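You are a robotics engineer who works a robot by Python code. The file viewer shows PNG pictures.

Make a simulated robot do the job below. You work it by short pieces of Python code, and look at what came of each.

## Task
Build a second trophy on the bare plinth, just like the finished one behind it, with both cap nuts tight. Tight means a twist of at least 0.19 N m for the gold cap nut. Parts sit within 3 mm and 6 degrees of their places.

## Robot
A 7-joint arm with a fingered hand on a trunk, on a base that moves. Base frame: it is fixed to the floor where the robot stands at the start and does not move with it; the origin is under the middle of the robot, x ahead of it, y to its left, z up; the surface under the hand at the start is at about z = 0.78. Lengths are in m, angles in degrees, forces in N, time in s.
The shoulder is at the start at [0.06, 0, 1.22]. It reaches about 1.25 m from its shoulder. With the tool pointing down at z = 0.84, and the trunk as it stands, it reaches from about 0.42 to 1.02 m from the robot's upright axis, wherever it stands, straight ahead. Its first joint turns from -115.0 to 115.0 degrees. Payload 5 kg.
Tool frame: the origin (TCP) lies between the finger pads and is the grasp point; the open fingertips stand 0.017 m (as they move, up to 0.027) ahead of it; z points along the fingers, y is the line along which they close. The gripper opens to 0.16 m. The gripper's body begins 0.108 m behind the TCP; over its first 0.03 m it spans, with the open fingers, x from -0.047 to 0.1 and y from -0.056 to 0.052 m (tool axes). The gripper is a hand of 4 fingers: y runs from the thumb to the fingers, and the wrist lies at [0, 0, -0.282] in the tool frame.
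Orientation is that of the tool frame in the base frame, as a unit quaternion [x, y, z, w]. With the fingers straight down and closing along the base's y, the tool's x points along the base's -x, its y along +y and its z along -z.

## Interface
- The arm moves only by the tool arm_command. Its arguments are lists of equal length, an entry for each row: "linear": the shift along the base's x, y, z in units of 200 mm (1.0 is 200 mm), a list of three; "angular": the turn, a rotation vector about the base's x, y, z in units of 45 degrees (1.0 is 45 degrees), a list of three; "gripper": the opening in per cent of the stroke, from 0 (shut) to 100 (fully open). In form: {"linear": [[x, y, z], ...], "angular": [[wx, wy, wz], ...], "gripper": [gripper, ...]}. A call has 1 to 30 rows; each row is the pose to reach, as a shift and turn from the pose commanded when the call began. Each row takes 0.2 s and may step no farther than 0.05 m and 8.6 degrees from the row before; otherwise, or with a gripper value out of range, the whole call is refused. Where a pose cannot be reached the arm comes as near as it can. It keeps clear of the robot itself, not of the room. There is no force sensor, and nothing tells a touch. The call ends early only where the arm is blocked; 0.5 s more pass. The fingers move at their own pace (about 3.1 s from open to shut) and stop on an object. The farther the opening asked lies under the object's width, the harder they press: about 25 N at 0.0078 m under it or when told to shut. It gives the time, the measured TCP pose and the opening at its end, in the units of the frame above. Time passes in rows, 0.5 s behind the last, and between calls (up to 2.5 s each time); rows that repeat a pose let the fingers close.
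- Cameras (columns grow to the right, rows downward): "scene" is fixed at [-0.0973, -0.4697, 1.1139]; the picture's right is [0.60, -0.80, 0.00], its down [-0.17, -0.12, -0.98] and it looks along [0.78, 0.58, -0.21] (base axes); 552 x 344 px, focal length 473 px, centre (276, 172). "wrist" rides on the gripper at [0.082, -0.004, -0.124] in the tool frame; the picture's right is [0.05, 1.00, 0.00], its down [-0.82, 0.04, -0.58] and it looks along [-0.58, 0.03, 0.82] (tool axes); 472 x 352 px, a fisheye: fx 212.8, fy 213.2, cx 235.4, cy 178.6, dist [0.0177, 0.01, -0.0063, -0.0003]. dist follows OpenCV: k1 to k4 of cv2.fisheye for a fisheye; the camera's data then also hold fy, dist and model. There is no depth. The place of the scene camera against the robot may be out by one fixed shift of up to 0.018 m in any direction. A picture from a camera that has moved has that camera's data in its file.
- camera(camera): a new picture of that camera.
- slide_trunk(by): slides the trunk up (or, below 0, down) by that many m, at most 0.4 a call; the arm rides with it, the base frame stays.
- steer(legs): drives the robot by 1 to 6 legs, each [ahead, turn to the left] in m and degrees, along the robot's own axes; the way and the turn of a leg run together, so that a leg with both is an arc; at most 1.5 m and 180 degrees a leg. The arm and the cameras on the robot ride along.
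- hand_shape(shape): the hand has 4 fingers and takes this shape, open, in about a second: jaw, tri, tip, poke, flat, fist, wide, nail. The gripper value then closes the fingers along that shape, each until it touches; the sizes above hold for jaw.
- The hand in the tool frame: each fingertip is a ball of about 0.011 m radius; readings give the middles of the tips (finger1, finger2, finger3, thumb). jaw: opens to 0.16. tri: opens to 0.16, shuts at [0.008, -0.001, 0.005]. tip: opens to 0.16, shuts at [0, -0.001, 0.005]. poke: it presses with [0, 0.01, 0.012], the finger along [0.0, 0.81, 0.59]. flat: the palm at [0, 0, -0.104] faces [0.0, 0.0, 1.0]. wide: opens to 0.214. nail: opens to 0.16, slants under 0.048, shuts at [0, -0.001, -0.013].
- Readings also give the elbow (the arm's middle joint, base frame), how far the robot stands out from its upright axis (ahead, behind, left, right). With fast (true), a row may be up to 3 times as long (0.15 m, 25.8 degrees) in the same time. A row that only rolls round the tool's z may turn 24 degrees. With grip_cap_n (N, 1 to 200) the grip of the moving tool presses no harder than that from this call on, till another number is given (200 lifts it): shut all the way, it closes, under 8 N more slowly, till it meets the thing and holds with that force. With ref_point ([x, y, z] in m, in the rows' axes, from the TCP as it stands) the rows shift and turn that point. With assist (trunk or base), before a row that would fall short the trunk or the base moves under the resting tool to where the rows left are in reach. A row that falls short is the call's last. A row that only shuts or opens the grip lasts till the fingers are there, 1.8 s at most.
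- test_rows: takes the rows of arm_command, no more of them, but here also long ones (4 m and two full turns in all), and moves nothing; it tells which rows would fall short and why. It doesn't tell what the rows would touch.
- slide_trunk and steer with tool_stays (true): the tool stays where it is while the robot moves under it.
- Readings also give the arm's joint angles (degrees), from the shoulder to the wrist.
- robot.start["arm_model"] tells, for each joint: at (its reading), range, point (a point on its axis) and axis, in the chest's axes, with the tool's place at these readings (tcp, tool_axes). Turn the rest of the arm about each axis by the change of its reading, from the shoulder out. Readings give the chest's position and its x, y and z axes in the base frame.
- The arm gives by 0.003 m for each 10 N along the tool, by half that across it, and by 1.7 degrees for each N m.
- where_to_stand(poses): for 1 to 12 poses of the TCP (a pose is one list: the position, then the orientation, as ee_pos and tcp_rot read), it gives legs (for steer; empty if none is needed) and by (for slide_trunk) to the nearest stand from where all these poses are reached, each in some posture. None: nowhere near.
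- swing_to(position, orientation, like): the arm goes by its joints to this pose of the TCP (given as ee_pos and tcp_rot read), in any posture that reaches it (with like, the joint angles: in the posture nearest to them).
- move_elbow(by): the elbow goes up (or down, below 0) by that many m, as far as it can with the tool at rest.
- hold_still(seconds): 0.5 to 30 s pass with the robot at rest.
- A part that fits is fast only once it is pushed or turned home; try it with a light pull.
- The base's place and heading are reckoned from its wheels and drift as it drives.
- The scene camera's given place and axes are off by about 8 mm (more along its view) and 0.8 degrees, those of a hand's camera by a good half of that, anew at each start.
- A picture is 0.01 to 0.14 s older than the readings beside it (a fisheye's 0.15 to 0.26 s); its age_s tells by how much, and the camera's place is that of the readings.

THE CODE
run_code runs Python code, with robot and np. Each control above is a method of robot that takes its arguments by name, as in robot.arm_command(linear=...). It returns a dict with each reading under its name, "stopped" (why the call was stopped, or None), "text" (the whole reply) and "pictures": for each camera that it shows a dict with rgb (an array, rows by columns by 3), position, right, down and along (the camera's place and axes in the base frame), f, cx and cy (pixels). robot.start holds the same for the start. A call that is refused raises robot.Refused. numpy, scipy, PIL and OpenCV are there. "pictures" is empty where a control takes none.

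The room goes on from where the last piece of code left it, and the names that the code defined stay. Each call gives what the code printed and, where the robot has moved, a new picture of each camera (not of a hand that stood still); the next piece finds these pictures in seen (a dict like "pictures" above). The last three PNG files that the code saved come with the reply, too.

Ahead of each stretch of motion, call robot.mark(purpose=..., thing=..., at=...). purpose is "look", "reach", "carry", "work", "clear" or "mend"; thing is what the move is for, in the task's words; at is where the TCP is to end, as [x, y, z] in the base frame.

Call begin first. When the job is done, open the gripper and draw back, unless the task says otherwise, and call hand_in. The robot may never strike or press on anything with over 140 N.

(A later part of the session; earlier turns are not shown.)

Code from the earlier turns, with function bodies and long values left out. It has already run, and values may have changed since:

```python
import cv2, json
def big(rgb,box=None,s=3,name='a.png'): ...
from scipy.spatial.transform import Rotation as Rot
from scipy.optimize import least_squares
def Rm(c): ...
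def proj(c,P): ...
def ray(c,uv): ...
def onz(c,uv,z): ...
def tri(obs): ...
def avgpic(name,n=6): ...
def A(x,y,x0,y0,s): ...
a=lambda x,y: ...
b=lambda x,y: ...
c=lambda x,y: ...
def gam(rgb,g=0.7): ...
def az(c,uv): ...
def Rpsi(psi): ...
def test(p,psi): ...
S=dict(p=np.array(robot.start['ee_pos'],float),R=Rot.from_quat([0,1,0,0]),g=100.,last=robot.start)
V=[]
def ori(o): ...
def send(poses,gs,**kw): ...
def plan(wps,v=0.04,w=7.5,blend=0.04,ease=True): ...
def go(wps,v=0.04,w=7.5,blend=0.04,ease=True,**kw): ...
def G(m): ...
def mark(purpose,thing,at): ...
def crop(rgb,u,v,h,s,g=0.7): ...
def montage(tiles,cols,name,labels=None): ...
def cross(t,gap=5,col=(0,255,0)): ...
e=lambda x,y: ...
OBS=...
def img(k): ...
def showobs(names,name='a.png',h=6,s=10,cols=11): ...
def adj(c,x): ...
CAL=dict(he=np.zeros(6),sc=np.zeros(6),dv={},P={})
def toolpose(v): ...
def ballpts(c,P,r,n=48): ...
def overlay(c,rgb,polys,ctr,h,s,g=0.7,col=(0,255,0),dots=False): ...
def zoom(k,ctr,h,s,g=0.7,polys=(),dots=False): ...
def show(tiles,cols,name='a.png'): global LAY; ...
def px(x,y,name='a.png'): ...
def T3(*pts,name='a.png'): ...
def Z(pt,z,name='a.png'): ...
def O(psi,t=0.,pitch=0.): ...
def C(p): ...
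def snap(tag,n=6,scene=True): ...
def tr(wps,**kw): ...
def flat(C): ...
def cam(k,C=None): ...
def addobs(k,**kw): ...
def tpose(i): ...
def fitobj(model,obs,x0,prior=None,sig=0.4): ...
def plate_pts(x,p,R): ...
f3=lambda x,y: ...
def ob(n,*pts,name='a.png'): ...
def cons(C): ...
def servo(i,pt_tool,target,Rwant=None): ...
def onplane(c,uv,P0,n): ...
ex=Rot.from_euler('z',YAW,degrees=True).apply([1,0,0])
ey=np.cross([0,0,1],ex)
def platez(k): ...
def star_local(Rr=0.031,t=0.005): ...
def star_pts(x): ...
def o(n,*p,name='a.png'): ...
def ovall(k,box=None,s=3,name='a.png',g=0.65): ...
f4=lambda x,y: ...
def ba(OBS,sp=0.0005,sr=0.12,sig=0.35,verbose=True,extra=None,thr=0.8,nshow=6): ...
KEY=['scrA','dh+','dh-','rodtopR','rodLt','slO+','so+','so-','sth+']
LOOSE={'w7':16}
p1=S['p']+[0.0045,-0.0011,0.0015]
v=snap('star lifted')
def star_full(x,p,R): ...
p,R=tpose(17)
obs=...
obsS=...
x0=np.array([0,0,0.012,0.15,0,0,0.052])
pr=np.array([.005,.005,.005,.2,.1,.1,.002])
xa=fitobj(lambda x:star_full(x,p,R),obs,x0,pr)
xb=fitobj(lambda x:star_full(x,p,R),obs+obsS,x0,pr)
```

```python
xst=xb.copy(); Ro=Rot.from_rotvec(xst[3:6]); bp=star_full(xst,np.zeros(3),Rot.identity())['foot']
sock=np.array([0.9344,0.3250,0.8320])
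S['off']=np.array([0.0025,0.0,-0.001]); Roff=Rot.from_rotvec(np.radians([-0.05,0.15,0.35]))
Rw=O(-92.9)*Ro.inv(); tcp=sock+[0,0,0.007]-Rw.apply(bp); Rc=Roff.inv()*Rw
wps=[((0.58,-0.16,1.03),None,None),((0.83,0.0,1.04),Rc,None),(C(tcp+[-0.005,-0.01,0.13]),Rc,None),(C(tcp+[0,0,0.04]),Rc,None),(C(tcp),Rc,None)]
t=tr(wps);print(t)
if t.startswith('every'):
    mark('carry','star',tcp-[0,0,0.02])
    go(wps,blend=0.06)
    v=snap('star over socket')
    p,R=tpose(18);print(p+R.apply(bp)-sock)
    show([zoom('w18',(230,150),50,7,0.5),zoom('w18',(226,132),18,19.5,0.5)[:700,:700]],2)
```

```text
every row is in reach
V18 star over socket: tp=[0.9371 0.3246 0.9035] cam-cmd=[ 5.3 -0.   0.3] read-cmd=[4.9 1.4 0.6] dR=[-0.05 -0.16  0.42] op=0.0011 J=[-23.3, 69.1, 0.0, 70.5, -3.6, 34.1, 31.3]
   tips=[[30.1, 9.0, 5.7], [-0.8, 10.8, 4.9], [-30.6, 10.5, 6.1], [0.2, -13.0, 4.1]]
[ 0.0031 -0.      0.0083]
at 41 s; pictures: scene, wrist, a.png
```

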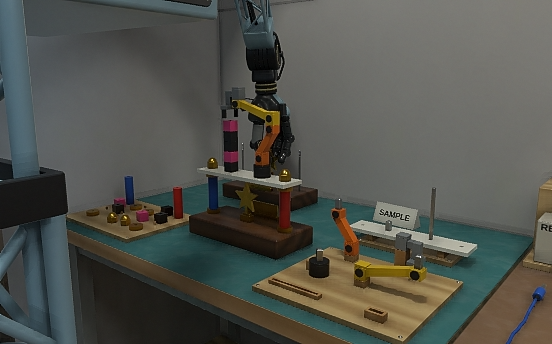

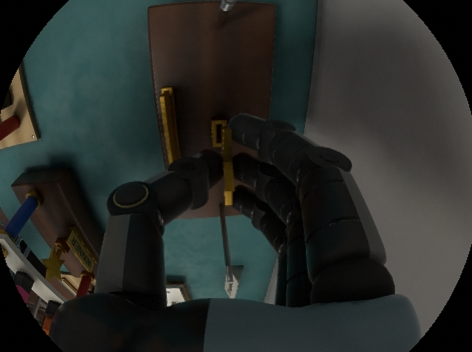

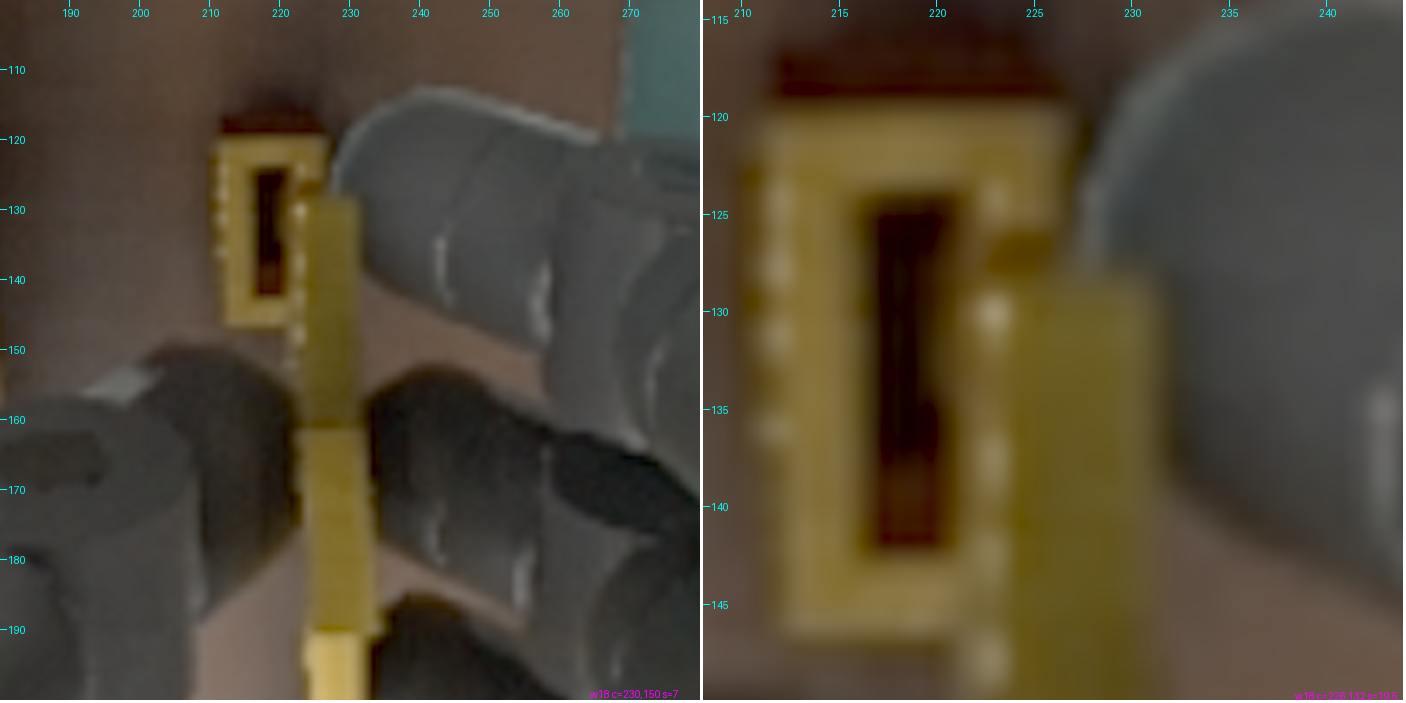

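```python
addobs('w18',**{'so+':(219.0,119.2),'so-':(218.7,146.8)})
c_=cam('w18')
for z in(0.830,0.8325): print(onz(c_,(219,119.2),z),onz(c_,(218.7,146.8),z),'inner',onz(c_,(218.6,123.8),z),onz(c_,(218.4,142.4),z),onz(c_,(216,133),z),onz(c_,(221,133),z))
print('base of near wall',onz(c_,(218.5,116.5),0.8192))
show([zoom('w18',(226,140),20,12,0.5),zoom('w18',(229,192),20,12,0.5),zoom('w18',(167,105),20,12,0.5),zoom('w18',(226,15),20,12,0.5),zoom('w18',(222,205),20,12,0.5),zoom('w18',(229,275),20,12,0.5)],3)
```

```text
[0.936  0.3386 0.83  ] [0.9337 0.3085 0.83  ] inner [0.9353 0.3338 0.83  ] [0.9337 0.3136 0.83  ] [0.932  0.3242 0.83  ] [0.9371 0.3238 0.83  ]
[0.9359 0.3395 0.8325] [0.9336 0.3097 0.8325] inner [0.9352 0.3348 0.8325] [0.9337 0.3147 0.8325] [0.932  0.3253 0.8325] [0.937  0.3248 0.8325]
base of near wall [0.936  0.3379 0.8192]
at 41 s; pictures: a.png
```

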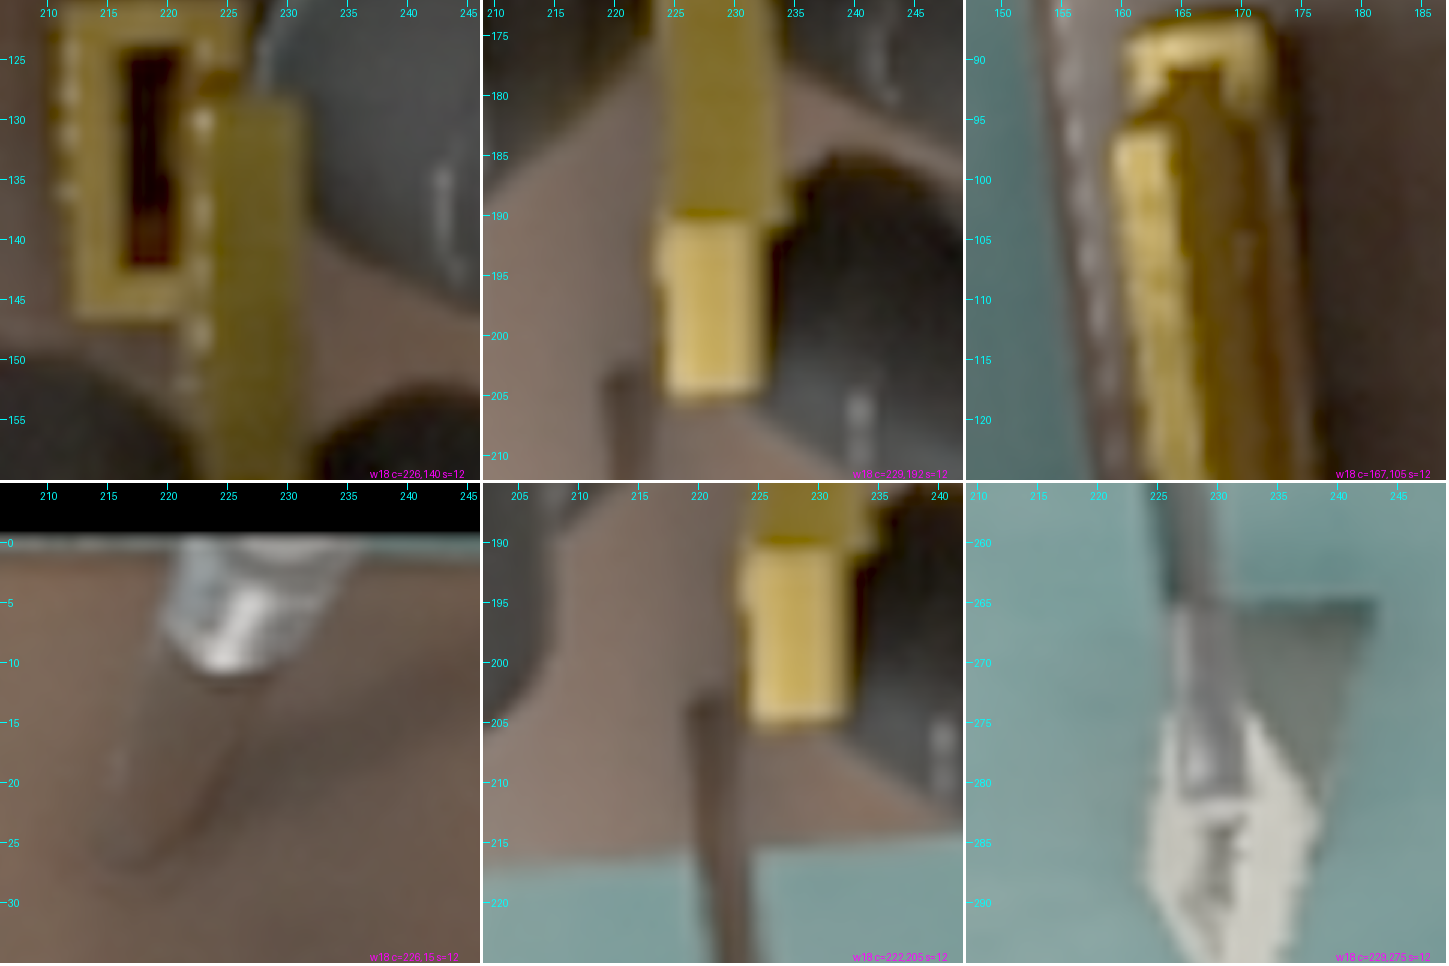

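```python
addobs('w18',**{'rodtopR':(229.7,280.3),'rodRb':(221.0,203.5),'slO+':(166.2,87.0)})
ba(OBS,extra=cons,verbose=['rodtopR','rodLt','so+','so-','rodRb'],thr=1.2,nshow=2)
sock=(CAL['P']['so+']+CAL['P']['so-'])/2; print(sock)
sock[:2]=(sock[:2]+np.array([0.9345,0.3239]))/2
pc,Rc=servo(18,bp,[sock[0],sock[1],0.834],O(-92.9)*Ro.inv())
go([(pc+[0,0,0.003],Rc,None),(pc,Rc,None)],v=0.005,blend=0.002,ease=False)
v=snap('star at rim'); p,R=tpose(19);print(p+R.apply(bp)-sock)
c_=cam('w19')
def rect(P,a_,b_): return np.array([P+sx*a_*ex+sy*b_*ey for sx,sy in((1,1),(1,-1),(-1,-1),(-1,1),(1,1))])
show([zoom('w19',(226,138),22,16,0.5,polys=[rect(sock,0.0075,0.015),(rect(p+R.apply(bp),0.0025,0.01),(255,0,0))],dots=True)],1)
```

```text
cost 153.2 dof 164 drift [ 0.45 -0.77  0.07]
he [ 3.21 -1.58 -1.35 -0.37  0.68 -0.07] sd [0.63 1.61 2.27 0.09 0.08 0.09]
sc [  4.93  -4.34 -16.94   0.63  -0.22   0.07] sd [2.01 3.26 2.24 0.11 0.1  0.1 ]
w16 world shift [-0.1  0.1 -0.2] [ 0.04 -0.06 -0.01]
w18 world shift [-0.3 -0.1 -0.2] [-0.04 -0.03  0.02]
rodtopR [0.9299 0.2183 0.9288] [0.9 1.  2.7] 5 
rodLt [0.9403 0.4292 0.9285] [0.9 0.8 2.7] 3 
so+ [0.9353 0.3396 0.833 ] [0.9 0.9 2.9] 3 
so- [0.9336 0.3103 0.833 ] [0.9 0.9 2.9] 3 
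rodRb [0.9303 0.219  0.8171] [0.9 1.  2.8] 4 {'w0': [-0.4, -1.3]}
[0.9344 0.3249 0.833 ]
V19 star at rim: tp=[0.9338 0.3245 0.8952] cam-cmd=[ 4.3  0.3 -1.8] read-cmd=[ 5.2  0.4 -0.2] dR=[0.05 0.3  0.48] op=0.0013 J=[-23.1, 69.8, 0.3, 70.0, -3.4, 34.6, 31.1]
   tips=[[30.1, 9.0, 5.7], [-0.8, 10.8, 4.9], [-30.6, 10.5, 6.1], [0.2, -13.0, 4.1]]
[-0.0011  0.0007 -0.001 ]
at 42 s; pictures: scene, wrist, a.png
```

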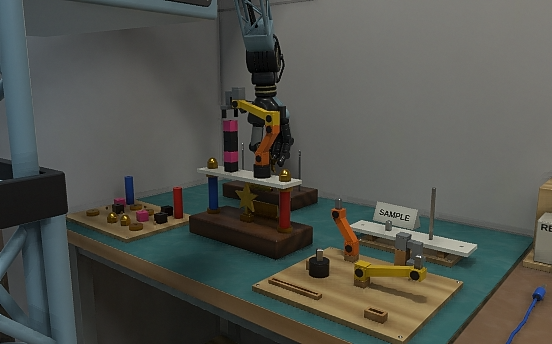

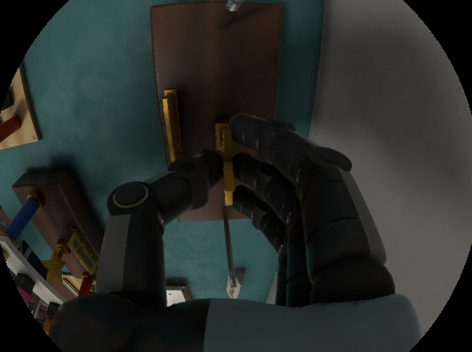

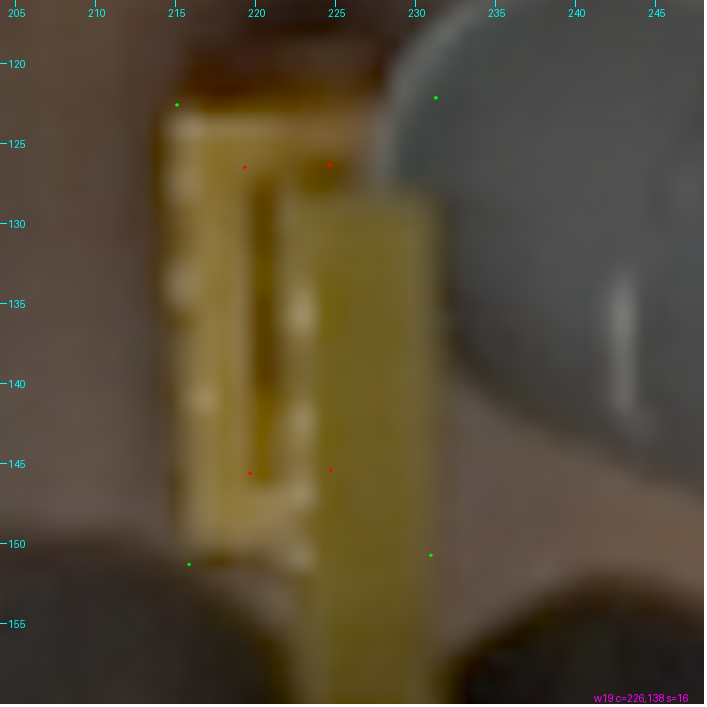

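```python
mark('work','star',(0.934,0.324,0.881))
p=S['p']+[0.0003,-0.0008,0]
send([(p+[0,0,z],S['R']) for z in(-0.0005,-0.003,-0.006,-0.010,-0.0135)],[0]*5)
v=snap('star in'); p,R=tpose(20);print(p+R.apply(bp)-sock)
show([zoom('w20',(226,138),22,14,0.5),zoom('w20',(229,192),22,14,0.5)],2)
```

```text
V20 star in: tp=[0.9344 0.3241 0.8831] cam-cmd=[ 4.7  0.7 -0.4] read-cmd=[ 4.4  1.3 -0.4] dR=[0.06 0.3  0.44] op=0.0012 J=[-23.1, 71.1, 0.3, 69.2, -3.4, 34.1, 31.1]
   tips=[[30.1, 9.0, 5.7], [-0.8, 10.8, 4.9], [-30.6, 10.5, 6.1], [0.2, -13.0, 4.1]]
[-0.0004  0.0003 -0.0131]
at 44 s; pictures: scene, wrist, a.png
```

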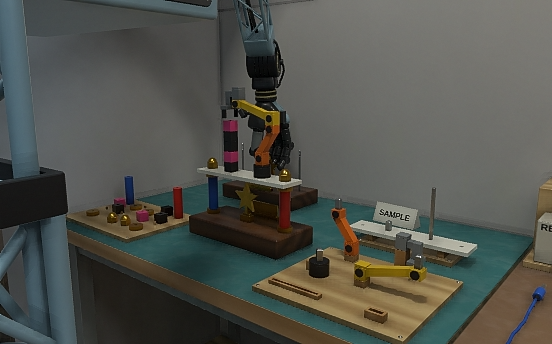

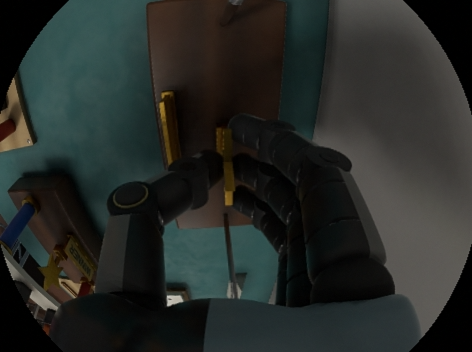

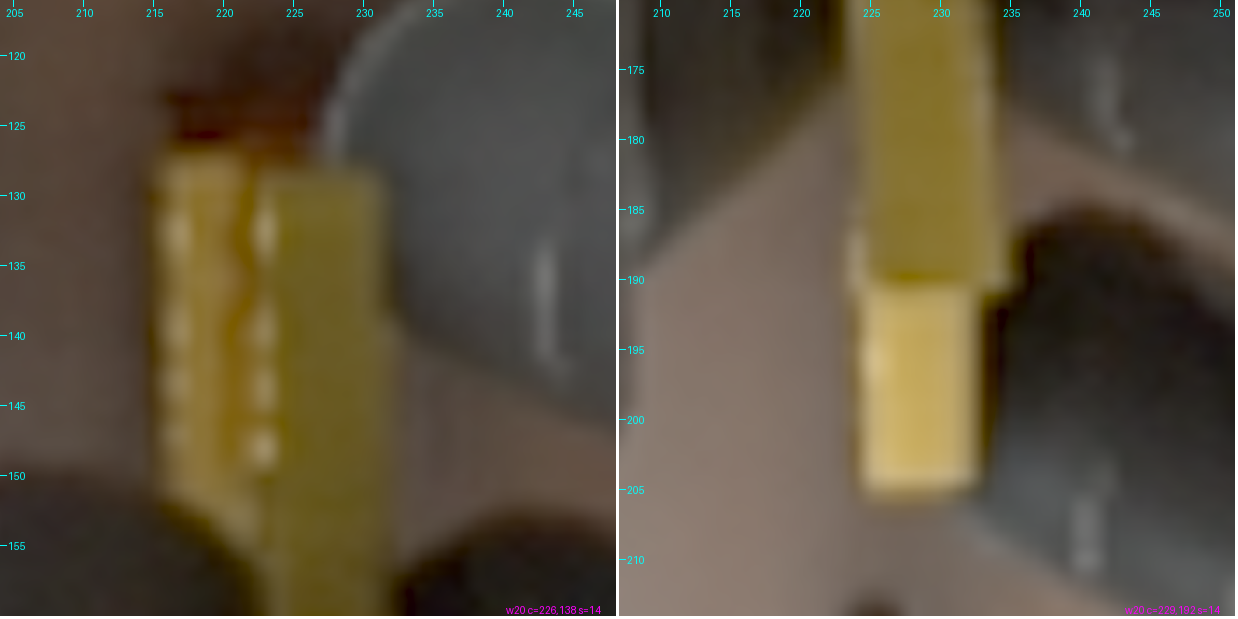

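```python
p=S['p'].copy()
send([(p+[0,0,z],S['R']) for z in(-0.003,-0.0055)],[0]*2)
print(S['last']['ee_pos'],S['p'],S['last']['fingertips'])
mark('clear','star',(0.93,0.325,1.0))
p=S['p'].copy()
send([(p+[0,0,z],S['R']) for z in(0.002,0.003,0.005,0.015,0.04,0.075,0.10)],[G(g) for g in(0.012,0.02,0.026,0.03,0.032,0.034,0.036)])
v=snap('star left')
show([zoom('w21',(222,115),35,10,0.55),zoom('s21',(0.9345,0.324,0.87),35,10,0.6)],2)
```

```text
[0.9347, 0.3255, 0.8805] [0.9297 0.3235 0.878 ] [[0.0301, 0.009, 0.0057], [-0.0008, 0.0108, 0.0049], [-0.0306, 0.0105, 0.0061], [0.0001, -0.0133, 0.0034]]
V21 star left: tp=[0.9339 0.325  0.9762] cam-cmd=[ 4.2  1.6 -1.8] read-cmd=[ 2.2  3.4 -2. ] dR=[0.01 0.23 0.39] op=0.0366 J=[-23.2, 62.6, 0.2, 73.6, -3.0, 38.1, 30.8]
   tips=[[30.1, 27.9, 5.8], [0.4, 28.5, 5.8], [-29.7, 28.6, 6.0], [-0.4, -30.3, 3.9]]
at 46 s; pictures: scene, wrist, a.png
```

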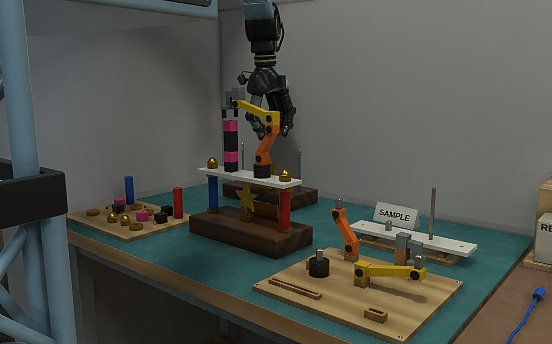

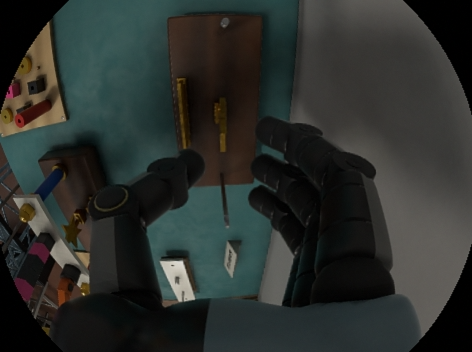

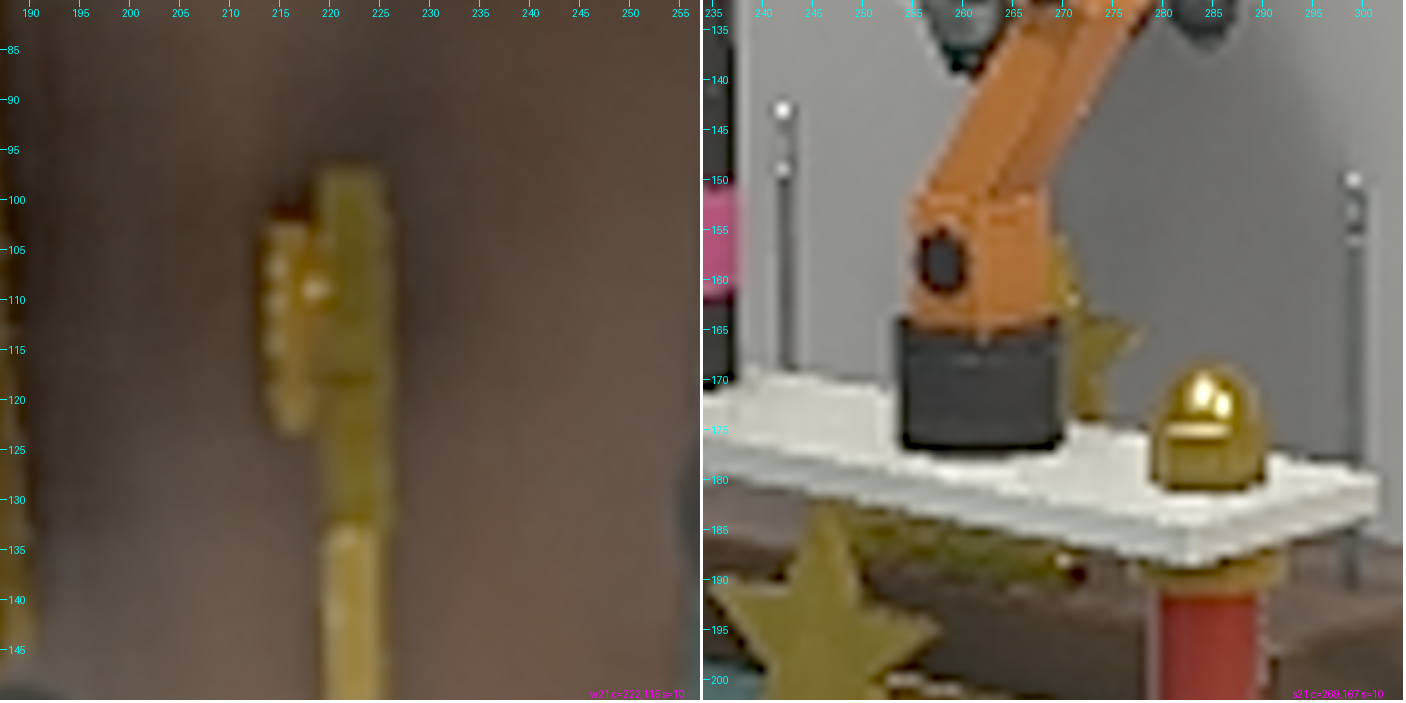

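```python
print('star top',onplane(cam('s'),(269.3,155.3),[0.9345,0.324,0],ex))
mark('reach','gold washer',(0.53,0.385,0.80))
go([((0.89,0.38,1.03),-55,None),((0.79,0.43,1.03),O(0),G(0.06))],blend=0.06)
r=robot.hand_shape(shape='nail'); S['last']=r; S['g']=100; print(r['opening'],r['fingertips'])
snap('way to left tray')
go([((0.57,0.44,0.99),O(87),G(0.12))])
snap('over left tray')
big(gam(V[22]['w']['rgb'],.6),None,2.5,'a.png');big(gam(V[23]['w']['rgb'],.7),(60,0,412,300),4,'b.png')
```

```text
star top [0.9345 0.3233 0.9036]
0.1593 [[0.0296, 0.1163, -0.0079], [-0.0001, 0.089, 0.0074], [-0.0299, 0.1169, -0.0076], [0.0006, -0.0894, 0.0048]]
V22 way to left tray: tp=[0.7963 0.4291 1.0286] cam-cmd=[ 6.3 -0.9 -1.4] read-cmd=[ 4.1  1.8 -1.6] dR=[-0.33 -0.12  0.33] op=0.1593 J=[-20.4, 56.5, 21.7, 83.9, -26.3, 44.8, -38.0]
   tips=[[29.6, 116.3, -7.9], [-0.1, 89.0, 7.4], [-29.9, 116.9, -7.6], [0.6, -89.4, 4.8]]
V23 over left tray: tp=[0.5716 0.4414 0.9901] cam-cmd=[1.6 1.4 0.1] read-cmd=[1.2 0.9 0.1] dR=[-0.08 -0.33  0.34] op=0.1218 J=[-20.0, 52.9, 34.2, 111.5, -54.9, 33.6, -85.2]
   tips=[[29.5, 121.3, -12.1], [0.6, 69.1, 6.6], [-29.3, 120.8, -12.0], [0.1, -73.2, 4.9]]
at 54 s; pictures: scene, wrist, a.png, b.png
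```

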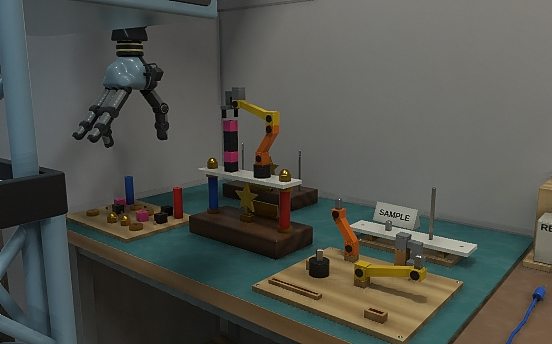

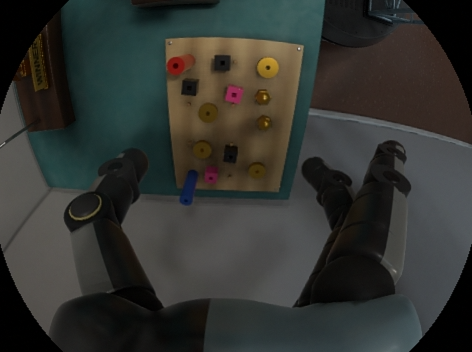

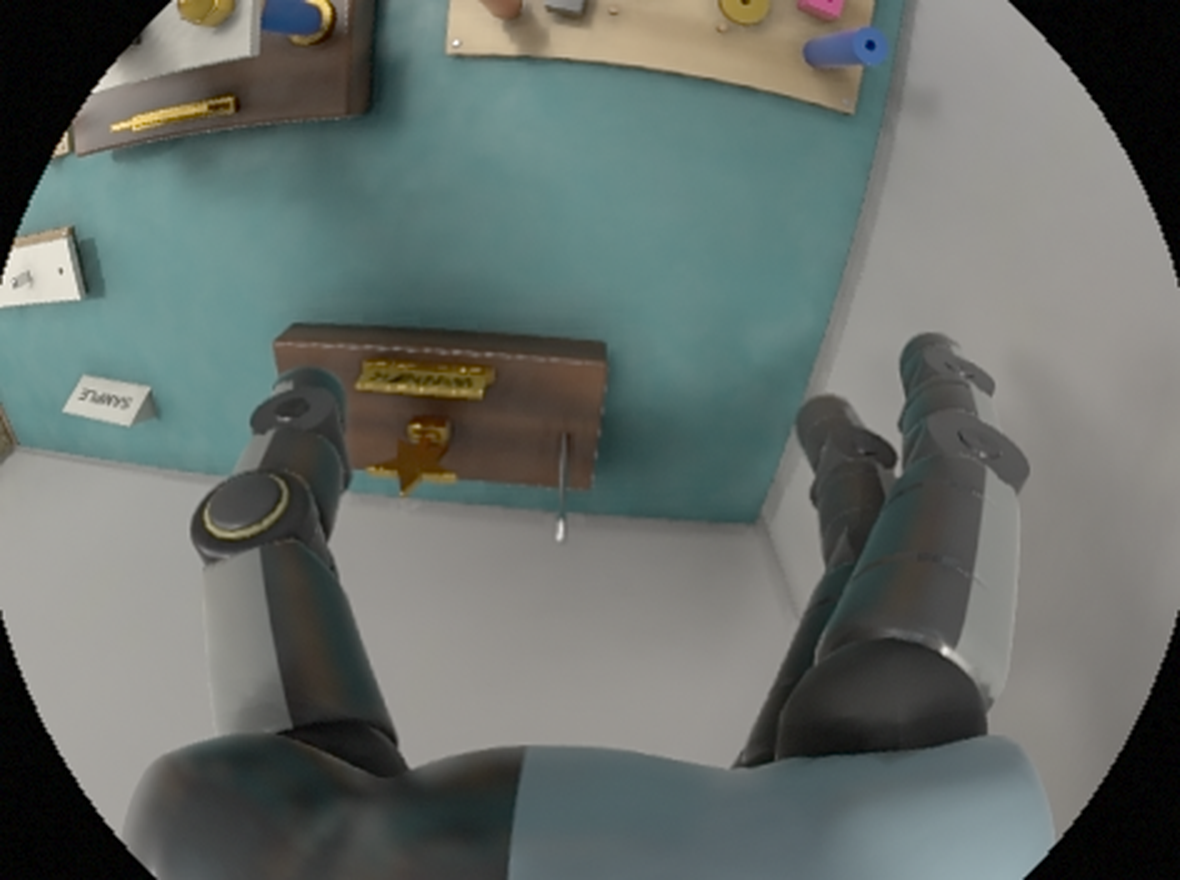

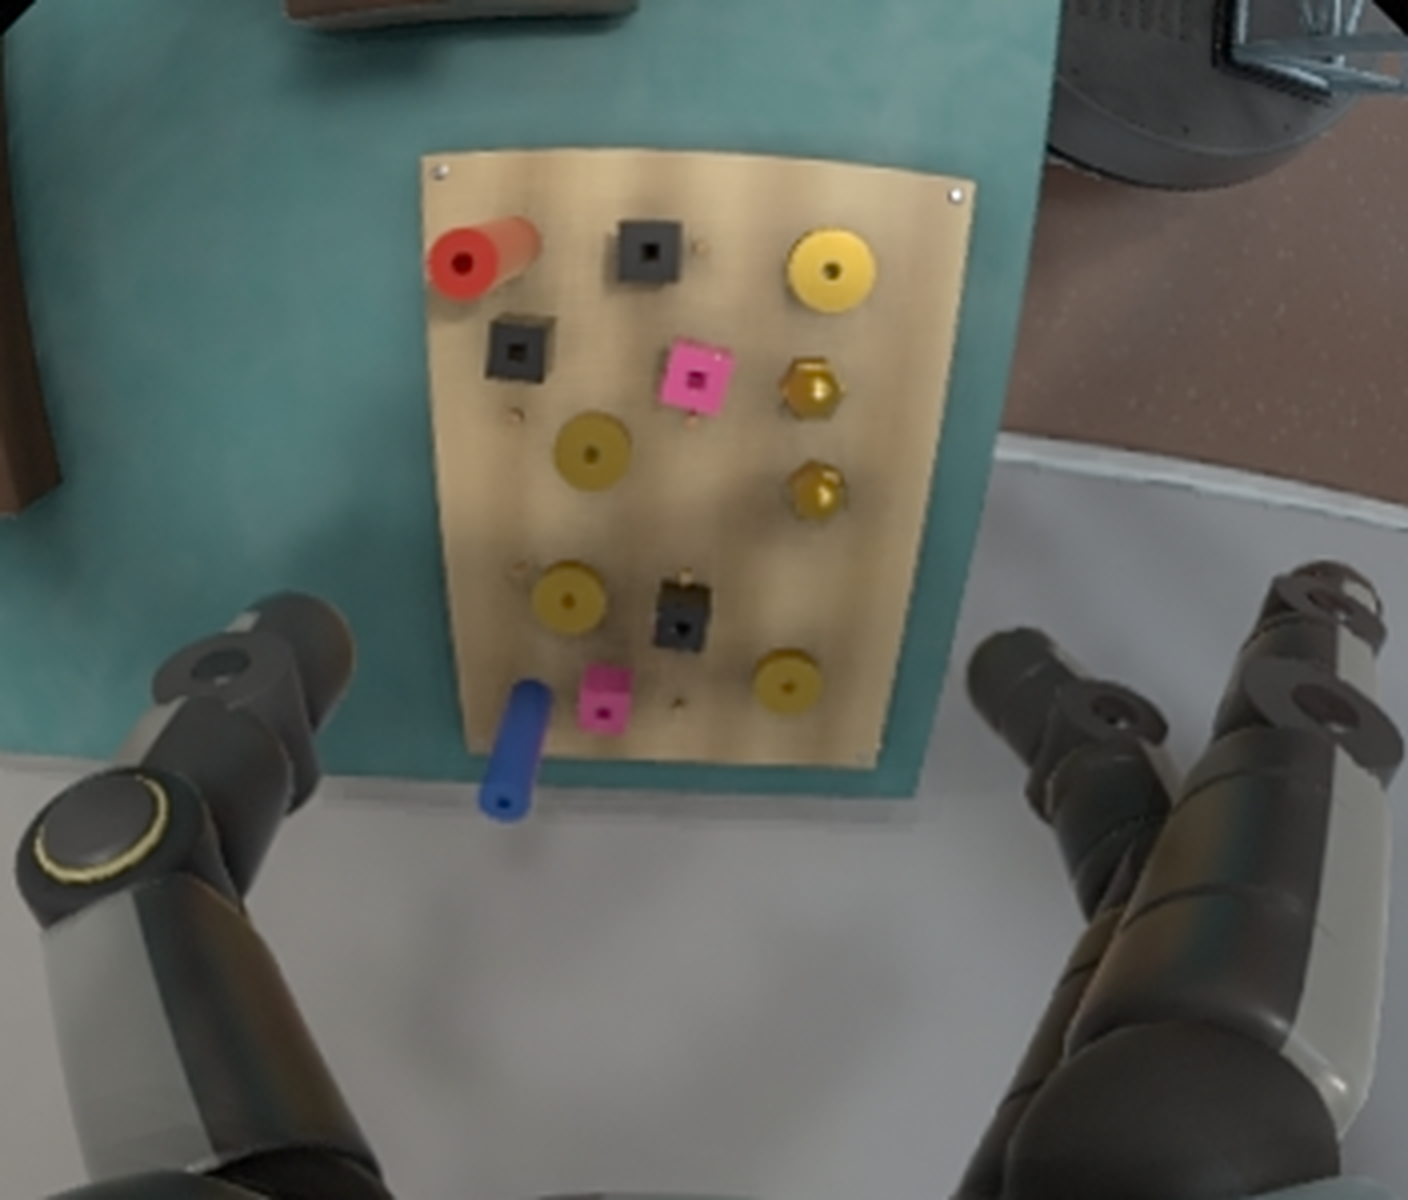

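```python
def blob(k,uv,r=3.0,dark=True,it=4):
    I=np.array(img(k),float); I=I@[.35,.5,.15]
    u,v=uv
    for _ in range(it):
        g=np.arange(-r*1.6,r*1.6+.01,.25); X,Y=np.meshgrid(g,g); D=np.hypot(X,Y)
        p=cv2.remap(I.astype(np.float32),(X+u).astype(np.float32),(Y+v).astype(np.float32),cv2.INTER_CUBIC)
        bg=np.median(p[(D>r*1.1)&(D<r*1.5)]); w=(bg-p if dark else p-bg)*(D<r*1.1); w=np.clip(w/ (0.6*w.max()+1e-9)-0.3,0,0.7)
        u+=(w*X).sum()/w.sum(); v+=(w*Y).sum()/w.sum()
    return (u,v)
g4=lambda x,y:A(x,y,60,0,4); h5=lambda x,y:A(x,y,270,0,5)
H={'W1':(g4(831,271),h5(614,230),a(430,770)),'W2':(g4(591,455),h5(678,442),None),'W3':(g4(568,600),h5(747,494),a(429,677)),'W4':(g4(787,686),h5(838,351),a(213,704)),
'red':(g4(463,263),h5(627,497),a(638,589)),'blue':(g4(503,803),h5(873,600),None),'K1':(g4(650,252),h5(593,360),None),'K2':(g4(517,352),None,None),'K3':(g4(682,629),h5(792,419),None),'P1':(g4(696,380),h5(669,355),None),'P2':(g4(603,713),h5(822,498),None)}
for n,(u23,u0,us) in H.items():
    OBS[n]={'w23':blob('w23',u23,3.0)}
    if u0: OBS[n]['w0']=blob('w0',u0,2.0)
    if us and n in('W1','red'): OBS[n]['s']=us
OBS['blue']['w22']=blob('w22',e(871,46),2.6); OBS['W3']['w22']=blob('w22',e(745,4),2.2); OBS['red']['w21']=blob('w21',(20.5,120.5),2.0)
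addobs('w23',scrL=g4(956,195),scrL2=g4(440,172)); addobs('w22',scrL2=e(457,43),scrL3=e(847,103),**{'dh+':blob('w22',e(61,272),2),'rodLt':e(560,538),'rodLb':e(565,435),'cd1':e(84,375),'cd2':e(130,427)})
del OBS['cd1']['w22'],OBS['cd2']['w22']
addobs('w21',**{'rodLt':(225,22),'rodtopR':(227.3,225.5),'dh+':blob('w21',(174,265.5),1.8),'scrL2':(63,109)})
T=[];L=[]
for n in OBS:
    for k,uv in OBS[n].items():
        if k in('w21','w22','w23') or n in H: T.append(cross(crop(img(k),*uv,6,10,.55),12));L.append(n+' '+k)
montage(T,12,'a.png',L)
```

```text
at 54 s; pictures: a.png
```

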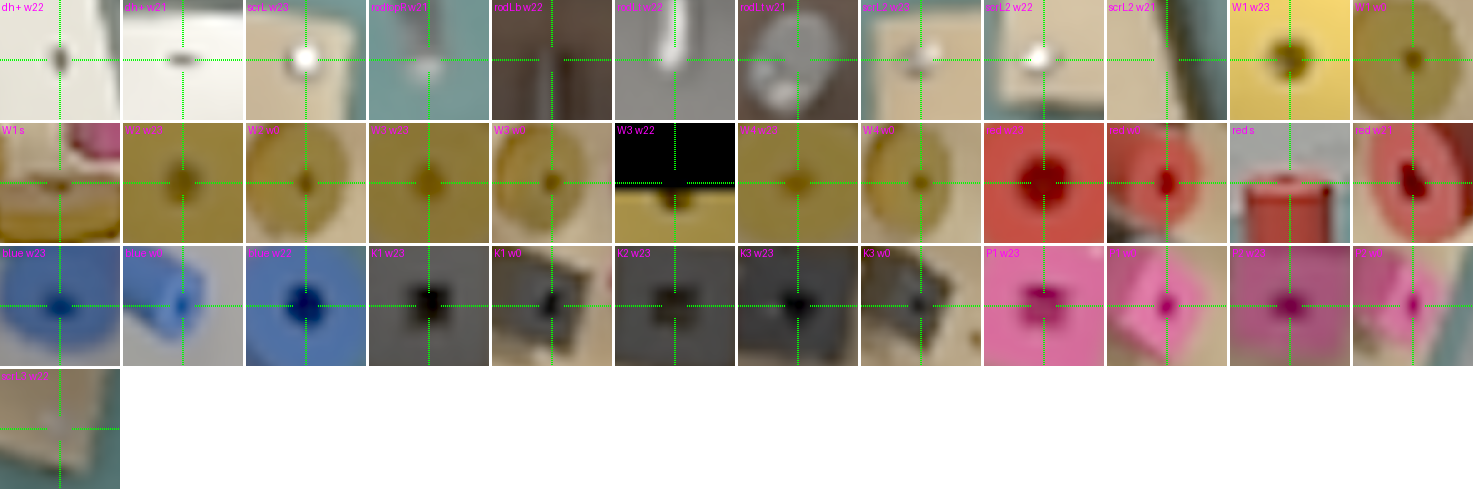

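```python
del OBS['scrL2']['w21'],OBS['W3']['w22'],OBS['scrL3']
def nudge(n,k,du,dv): OBS[n][k]=(OBS[n][k][0]+du,OBS[n][k][1]+dv)
nudge('rodtopR','w21',0,.4);nudge('rodLt','w21',.3,-.8);nudge('red','s',-.3,-.2);nudge('rodLb','w22',0,.3);nudge('scrL2','w22',-.1,-.1)
OBS['K2']['s']=a(585,684)
def cons2(C):
    P=C['P']; z=lambda l:np.array([P[n][2] for n in l])
    w=z(['W1','W2','W3','W4']);k=z(['K1','K2','K3','P1','P2']);t=z(['scrL','scrL2','scrA','scrD'])
    return np.r_[cons(C),(w-w.mean())/.0002,(k-k.mean())/.0003,(t-t.mean())/.0005,(P['red'][2]-P['blue'][2])/.0003]
ba(OBS,extra=cons2,verbose=list(H)+['scrL','scrL2','rodtopR','rodLt','rodLb','dh+'],thr=1.2,nshow=5)
c_=cam('w23')
for u in[(1000,432),(1200,462),(1400,503)]: print('floor line',onz(c_,g4(*u),0))
print('table corner',onz(c_,g4(916,797),0.778),onz(cam('w22'),e(757,523),0.778))
for w_ in[(775,555),(797,610)]:
  for k,u in(('s',(219.5,30)),('w0',e(1050,690))):
    d1=az(cam(k),u); d2=az(cam('w22'),e(*w_)); t=np.linalg.solve(np.array([d1,-d2]).T,(cam('w22')['position']-cam(k)['position'])[:2]); print('corner',cam(k)['position'][:2]+t[0]*d1)
```

```text
cost 205.4 dof 214 drift [ 0.78 -0.21  0.07]
he [ 3.61 -1.99 -2.37 -0.32  0.68 -0.03] sd [0.43 1.45 2.08 0.08 0.07 0.08]
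sc [  3.58  -4.66 -16.23   0.65  -0.19   0.09] sd [1.82 3.05 1.82 0.1  0.09 0.08]
w16 world shift [-0.2  0.2 -0.2] [ 0.07 -0.07 -0.03]
w18 world shift [-0.2 -0.2 -0.2] [-0.04 -0.02 -0.01]
w21 world shift [-0.3  0.3  0.3] [ 0.02 -0.06 -0.02]
w22 world shift [-0.3  0.8  0.5] [0.05 0.22 0.09]
w23 world shift [ 0.4 -0.7  0.2] [ 0.2  -0.13  0.02]
dh+ [ 0.7888 -0.0418  0.8085] [0.7 0.7 2.6] 10 
scrL [0.4729 0.3528 0.7849] [0.8 0.8 2.6] 3 
rodtopR [0.9305 0.2197 0.9294] [0.6 0.7 2.5] 6 
rodLb [0.941  0.4303 0.8183] [0.6 0.6 2.6] 4 
rodLt [0.9406 0.4298 0.9292] [0.6 0.5 2.5] 5 
rodRb [0.9308 0.2204 0.8181] [0.7 0.7 2.6] 4 {'w0': [-0.4, -1.2]}
scrL2 [0.6637 0.3453 0.7853] [0.6 0.6 2.6] 3 
sth+ [ 0.4712 -0.2092  0.7853] [0.8 1.  2.8] 3 {'w2': [0.1, 1.2]}
W1 [0.5201 0.3854 0.7973] [0.7 0.7 2.7] 3 
W2 [0.6092 0.4576 0.7973] [0.7 0.8 2.7] 2 
W3 [0.6223 0.5223 0.7973] [0.8 1.  2.7] 2 
W4 [0.5265 0.5651 0.7973] [0.9 1.2 2.7] 2 
red [0.6368 0.376  0.8608] [0.6 0.5 2.6] 4 
blue [0.6457 0.5798 0.8608] [0.7 0.9 2.6] 3 
K1 [0.5849 0.3793 0.8083] [0.7 0.7 2.7] 2 
K2 [0.6333 0.4138 0.8082] [0.8 0.7 2.7] 2 
K3 [0.5738 0.5293 0.8083] [0.8 1.1 2.7] 2 
P1 [0.5685 0.4258 0.8083] [0.7 0.8 2.7] 2 
P2 [0.6088 0.5723 0.8083] [0.9 1.3 2.7] 2 
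floor line [0.1511 0.6615 0.    ]
floor line [-0.1827  0.6739  0.    ]
floor line [-0.6328  0.6892  0.    ]
table corner [0.4502 0.6468 0.778 ] [1.0634 0.6262 0.778 ]
corner [1.0828 0.6448]
corner [1.0662 0.6352]
corner [1.0923 0.6538]
corner [1.071  0.6413]
at 54 s; pictures: none, as the robot has not moved
```

```python
def ortho(k,P,half,res=0.00025,g=0.6,yaw=0):
    """top view on the plane z=P[2]; picture up = +x, left = +y"""
    n=int(round(2*half/res)); t=(np.arange(n)+.5)*res-half; U,W=np.meshgrid(t,t)
    Q=np.stack([-W.ravel(),-U.ravel(),0*U.ravel()],1); Q=Rot.from_euler('z',yaw,degrees=True).apply(Q)+np.array(P)
    uv=proj(cam(k),Q).reshape(n,n,2).astype(np.float32)
    o_=gam(np.clip(cv2.remap(np.array(img(k),np.float32),uv[...,0],uv[...,1],cv2.INTER_CUBIC),0,255),g)
    for m in np.arange(-int(half*200),int(half*200)+1)*0.005:
        i=int(round((m+half)/res-.5)); L=8 if abs(m)%0.01<1e-6 or abs(abs(m)%0.01-0.01)<1e-6 else 4
        if 0<=i<n: o_[i,:L]=o_[i,-L:]=o_[:L,i]=o_[-L:,i]=(0,255,255)
    return o_
def circ(P,r,n=24,a0=0,a1=360):
    t=np.radians(np.linspace(a0,a1,n)); return np.array(P)+r*np.stack([np.cos(t),np.sin(t),0*t],1)
Pp=CAL['P']
nutA=onz(cam('w23'),g4(812,388),0.797); nutB=onz(cam('w23'),g4(817,490),0.797); print(nutA,nutB)
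names=['W1','W2','red','K1','K2','P1','K3','P2']
montage([cross(ortho('w23',Pp[n],0.03,0.0002),30) for n in names]+[ortho('w23',nutA,0.03,0.0002),ortho('w23',nutB,0.03,0.0002)],5,'a.png',names+['nutA','nutB'])
sc1=avgpic('scene',8); V[23]['s']=sc1
show([zoom('s23',(128,215),24,12,.6),zoom('s23',(168,207),24,12,.6),zoom('s23',(284,182),18,16,.6),zoom('s23',(284,224),18,16,.6)],4,'b.png')
```

```text
[0.5251 0.4305 0.797 ] [0.5206 0.4719 0.797 ]
at 54 s; pictures: a.png
```

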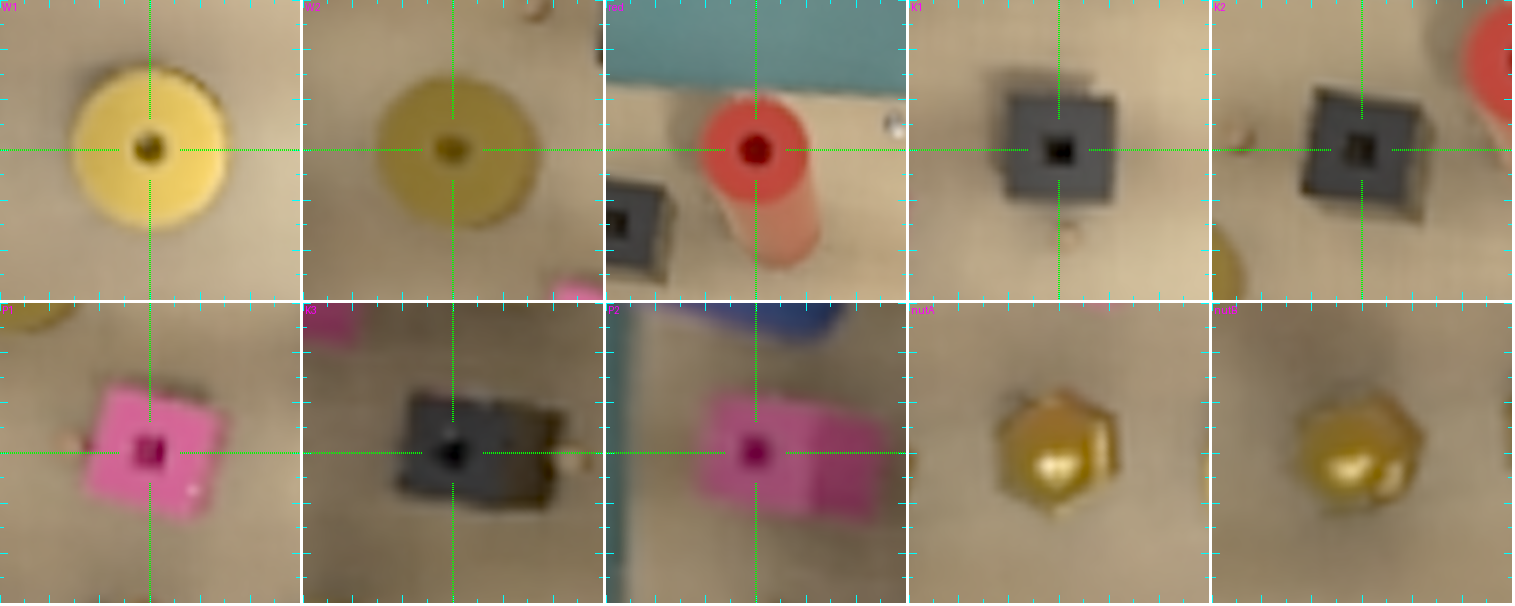

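View /workdir/runs/start0/b.png

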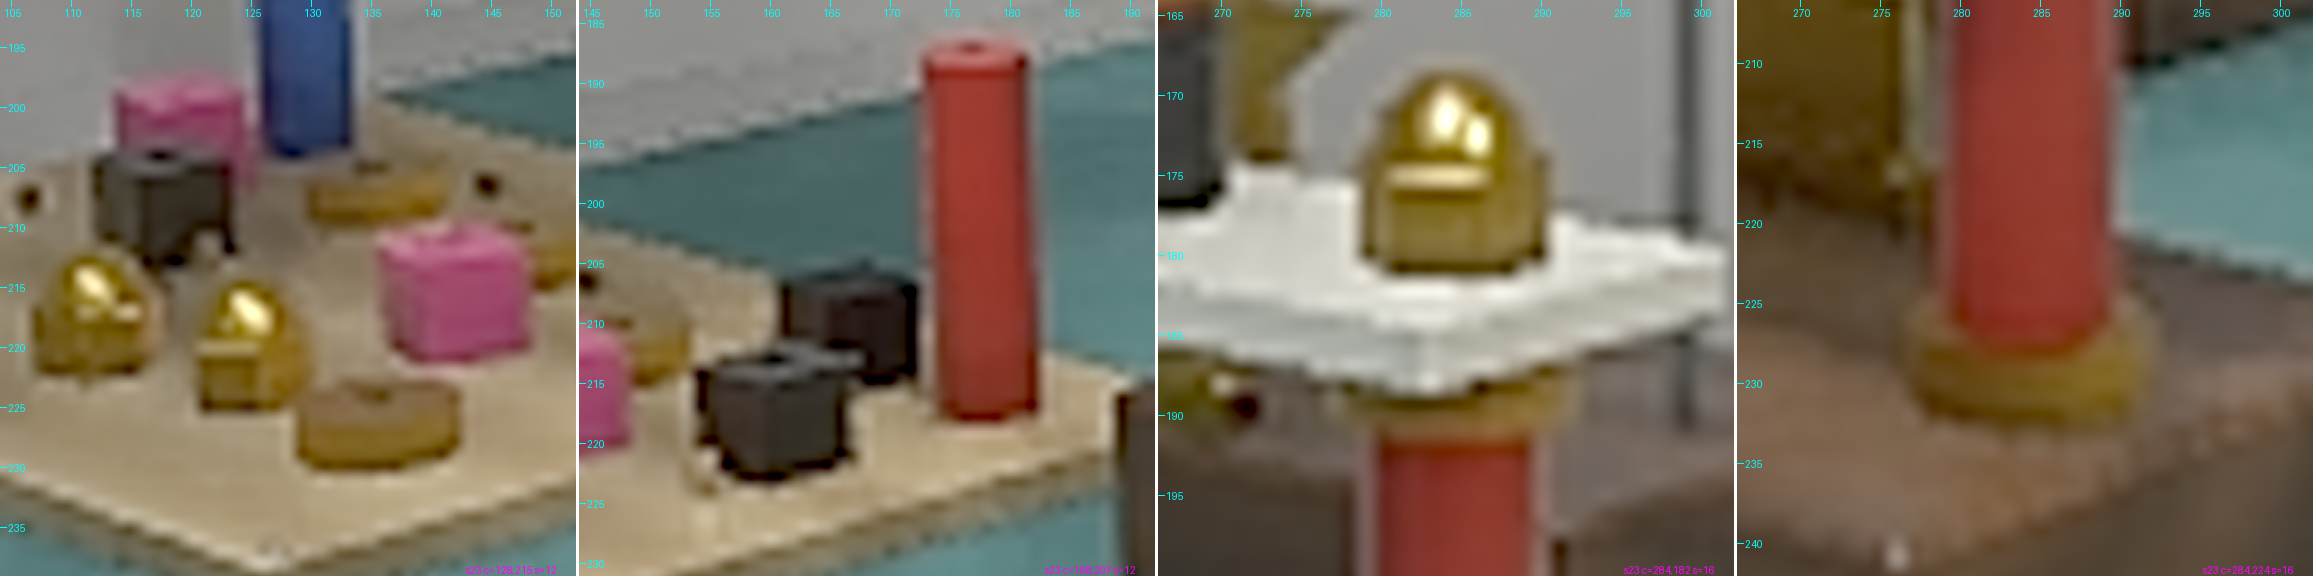

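```python
c_=cam('s')
def frontz(P,r,uv):
    d=np.array(P[:2])-c_['position'][:2]; d/=np.linalg.norm(d); n=np.r_[d,0]
    return onplane(c_,uv,np.array(P)-r*n,n)[2]
print('W1 bottom/top',frontz(Pp['W1'],.0157,(135.5,230.3)),frontz(Pp['W1'],.0157,(135.5,226.7)),'red',frontz(Pp['red'],.0108,(178,218.3)),frontz(Pp['red'],.0108,(177,188.7)))
SR=np.array([0.6345,0.052,0.85])
print('sample: washer bottom/top, col top, nut bottom, hex top',[round(frontz(SR,r,u),4) for r,u in((.0157,(284.5,232.8)),(.0108,(284.5,228)),(.0108,(284.5,191.4)),(.011,(284.5,181.3)),(.011,(284.5,175.6)),(0,(284.5,168.6)))])
S['off']=np.array([0.002,0.001,-0.0005])
def CR(R): return Roff.inv()*R
Roff=Rot.from_rotvec(np.radians([-0.1,0.0,0.35]))
W=Pp['W1']
mark('reach','gold washer',(W[0],W[1],0.795))
go([(C([W[0],W[1],0.89]),CR(O(45)),G(0.05)),(C([W[0],W[1],0.835]),None,G(0.042))],v=0.03)
v=snap('above W1')
show([zoom('s24',v['tp']+[0,0,0.04],70,5,0.55),zoom('w24',(250,160),100,3.5,0.55)],2)
```

```text
W1 bottom/top 0.7869951415470783 0.7953251296416821 red 0.786376697177209 0.8599368932298229
sample: washer bottom/top, col top, nut bottom, hex top [np.float64(0.8173), np.float64(0.8257), np.float64(0.9009), np.float64(0.9212), np.float64(0.9326), np.float64(0.9444)]
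V24 above W1: tp=[0.5223 0.3857 0.8329] cam-cmd=[ 4.2  1.3 -2.6] read-cmd=[ 2.3  1.8 -0.6] dR=[-0.14 -0.09  0.4 ] op=0.0473 J=[-41.8, 61.4, 5.5, 115.3, -54.1, 6.0, -36.5]
   tips=[[30.1, 120.9, -10.7], [0.4, 32.5, -12.1], [-29.3, 123.1, -14.2], [0.0, -38.3, -11.1]]
at 56 s; pictures: scene, wrist, a.png
```

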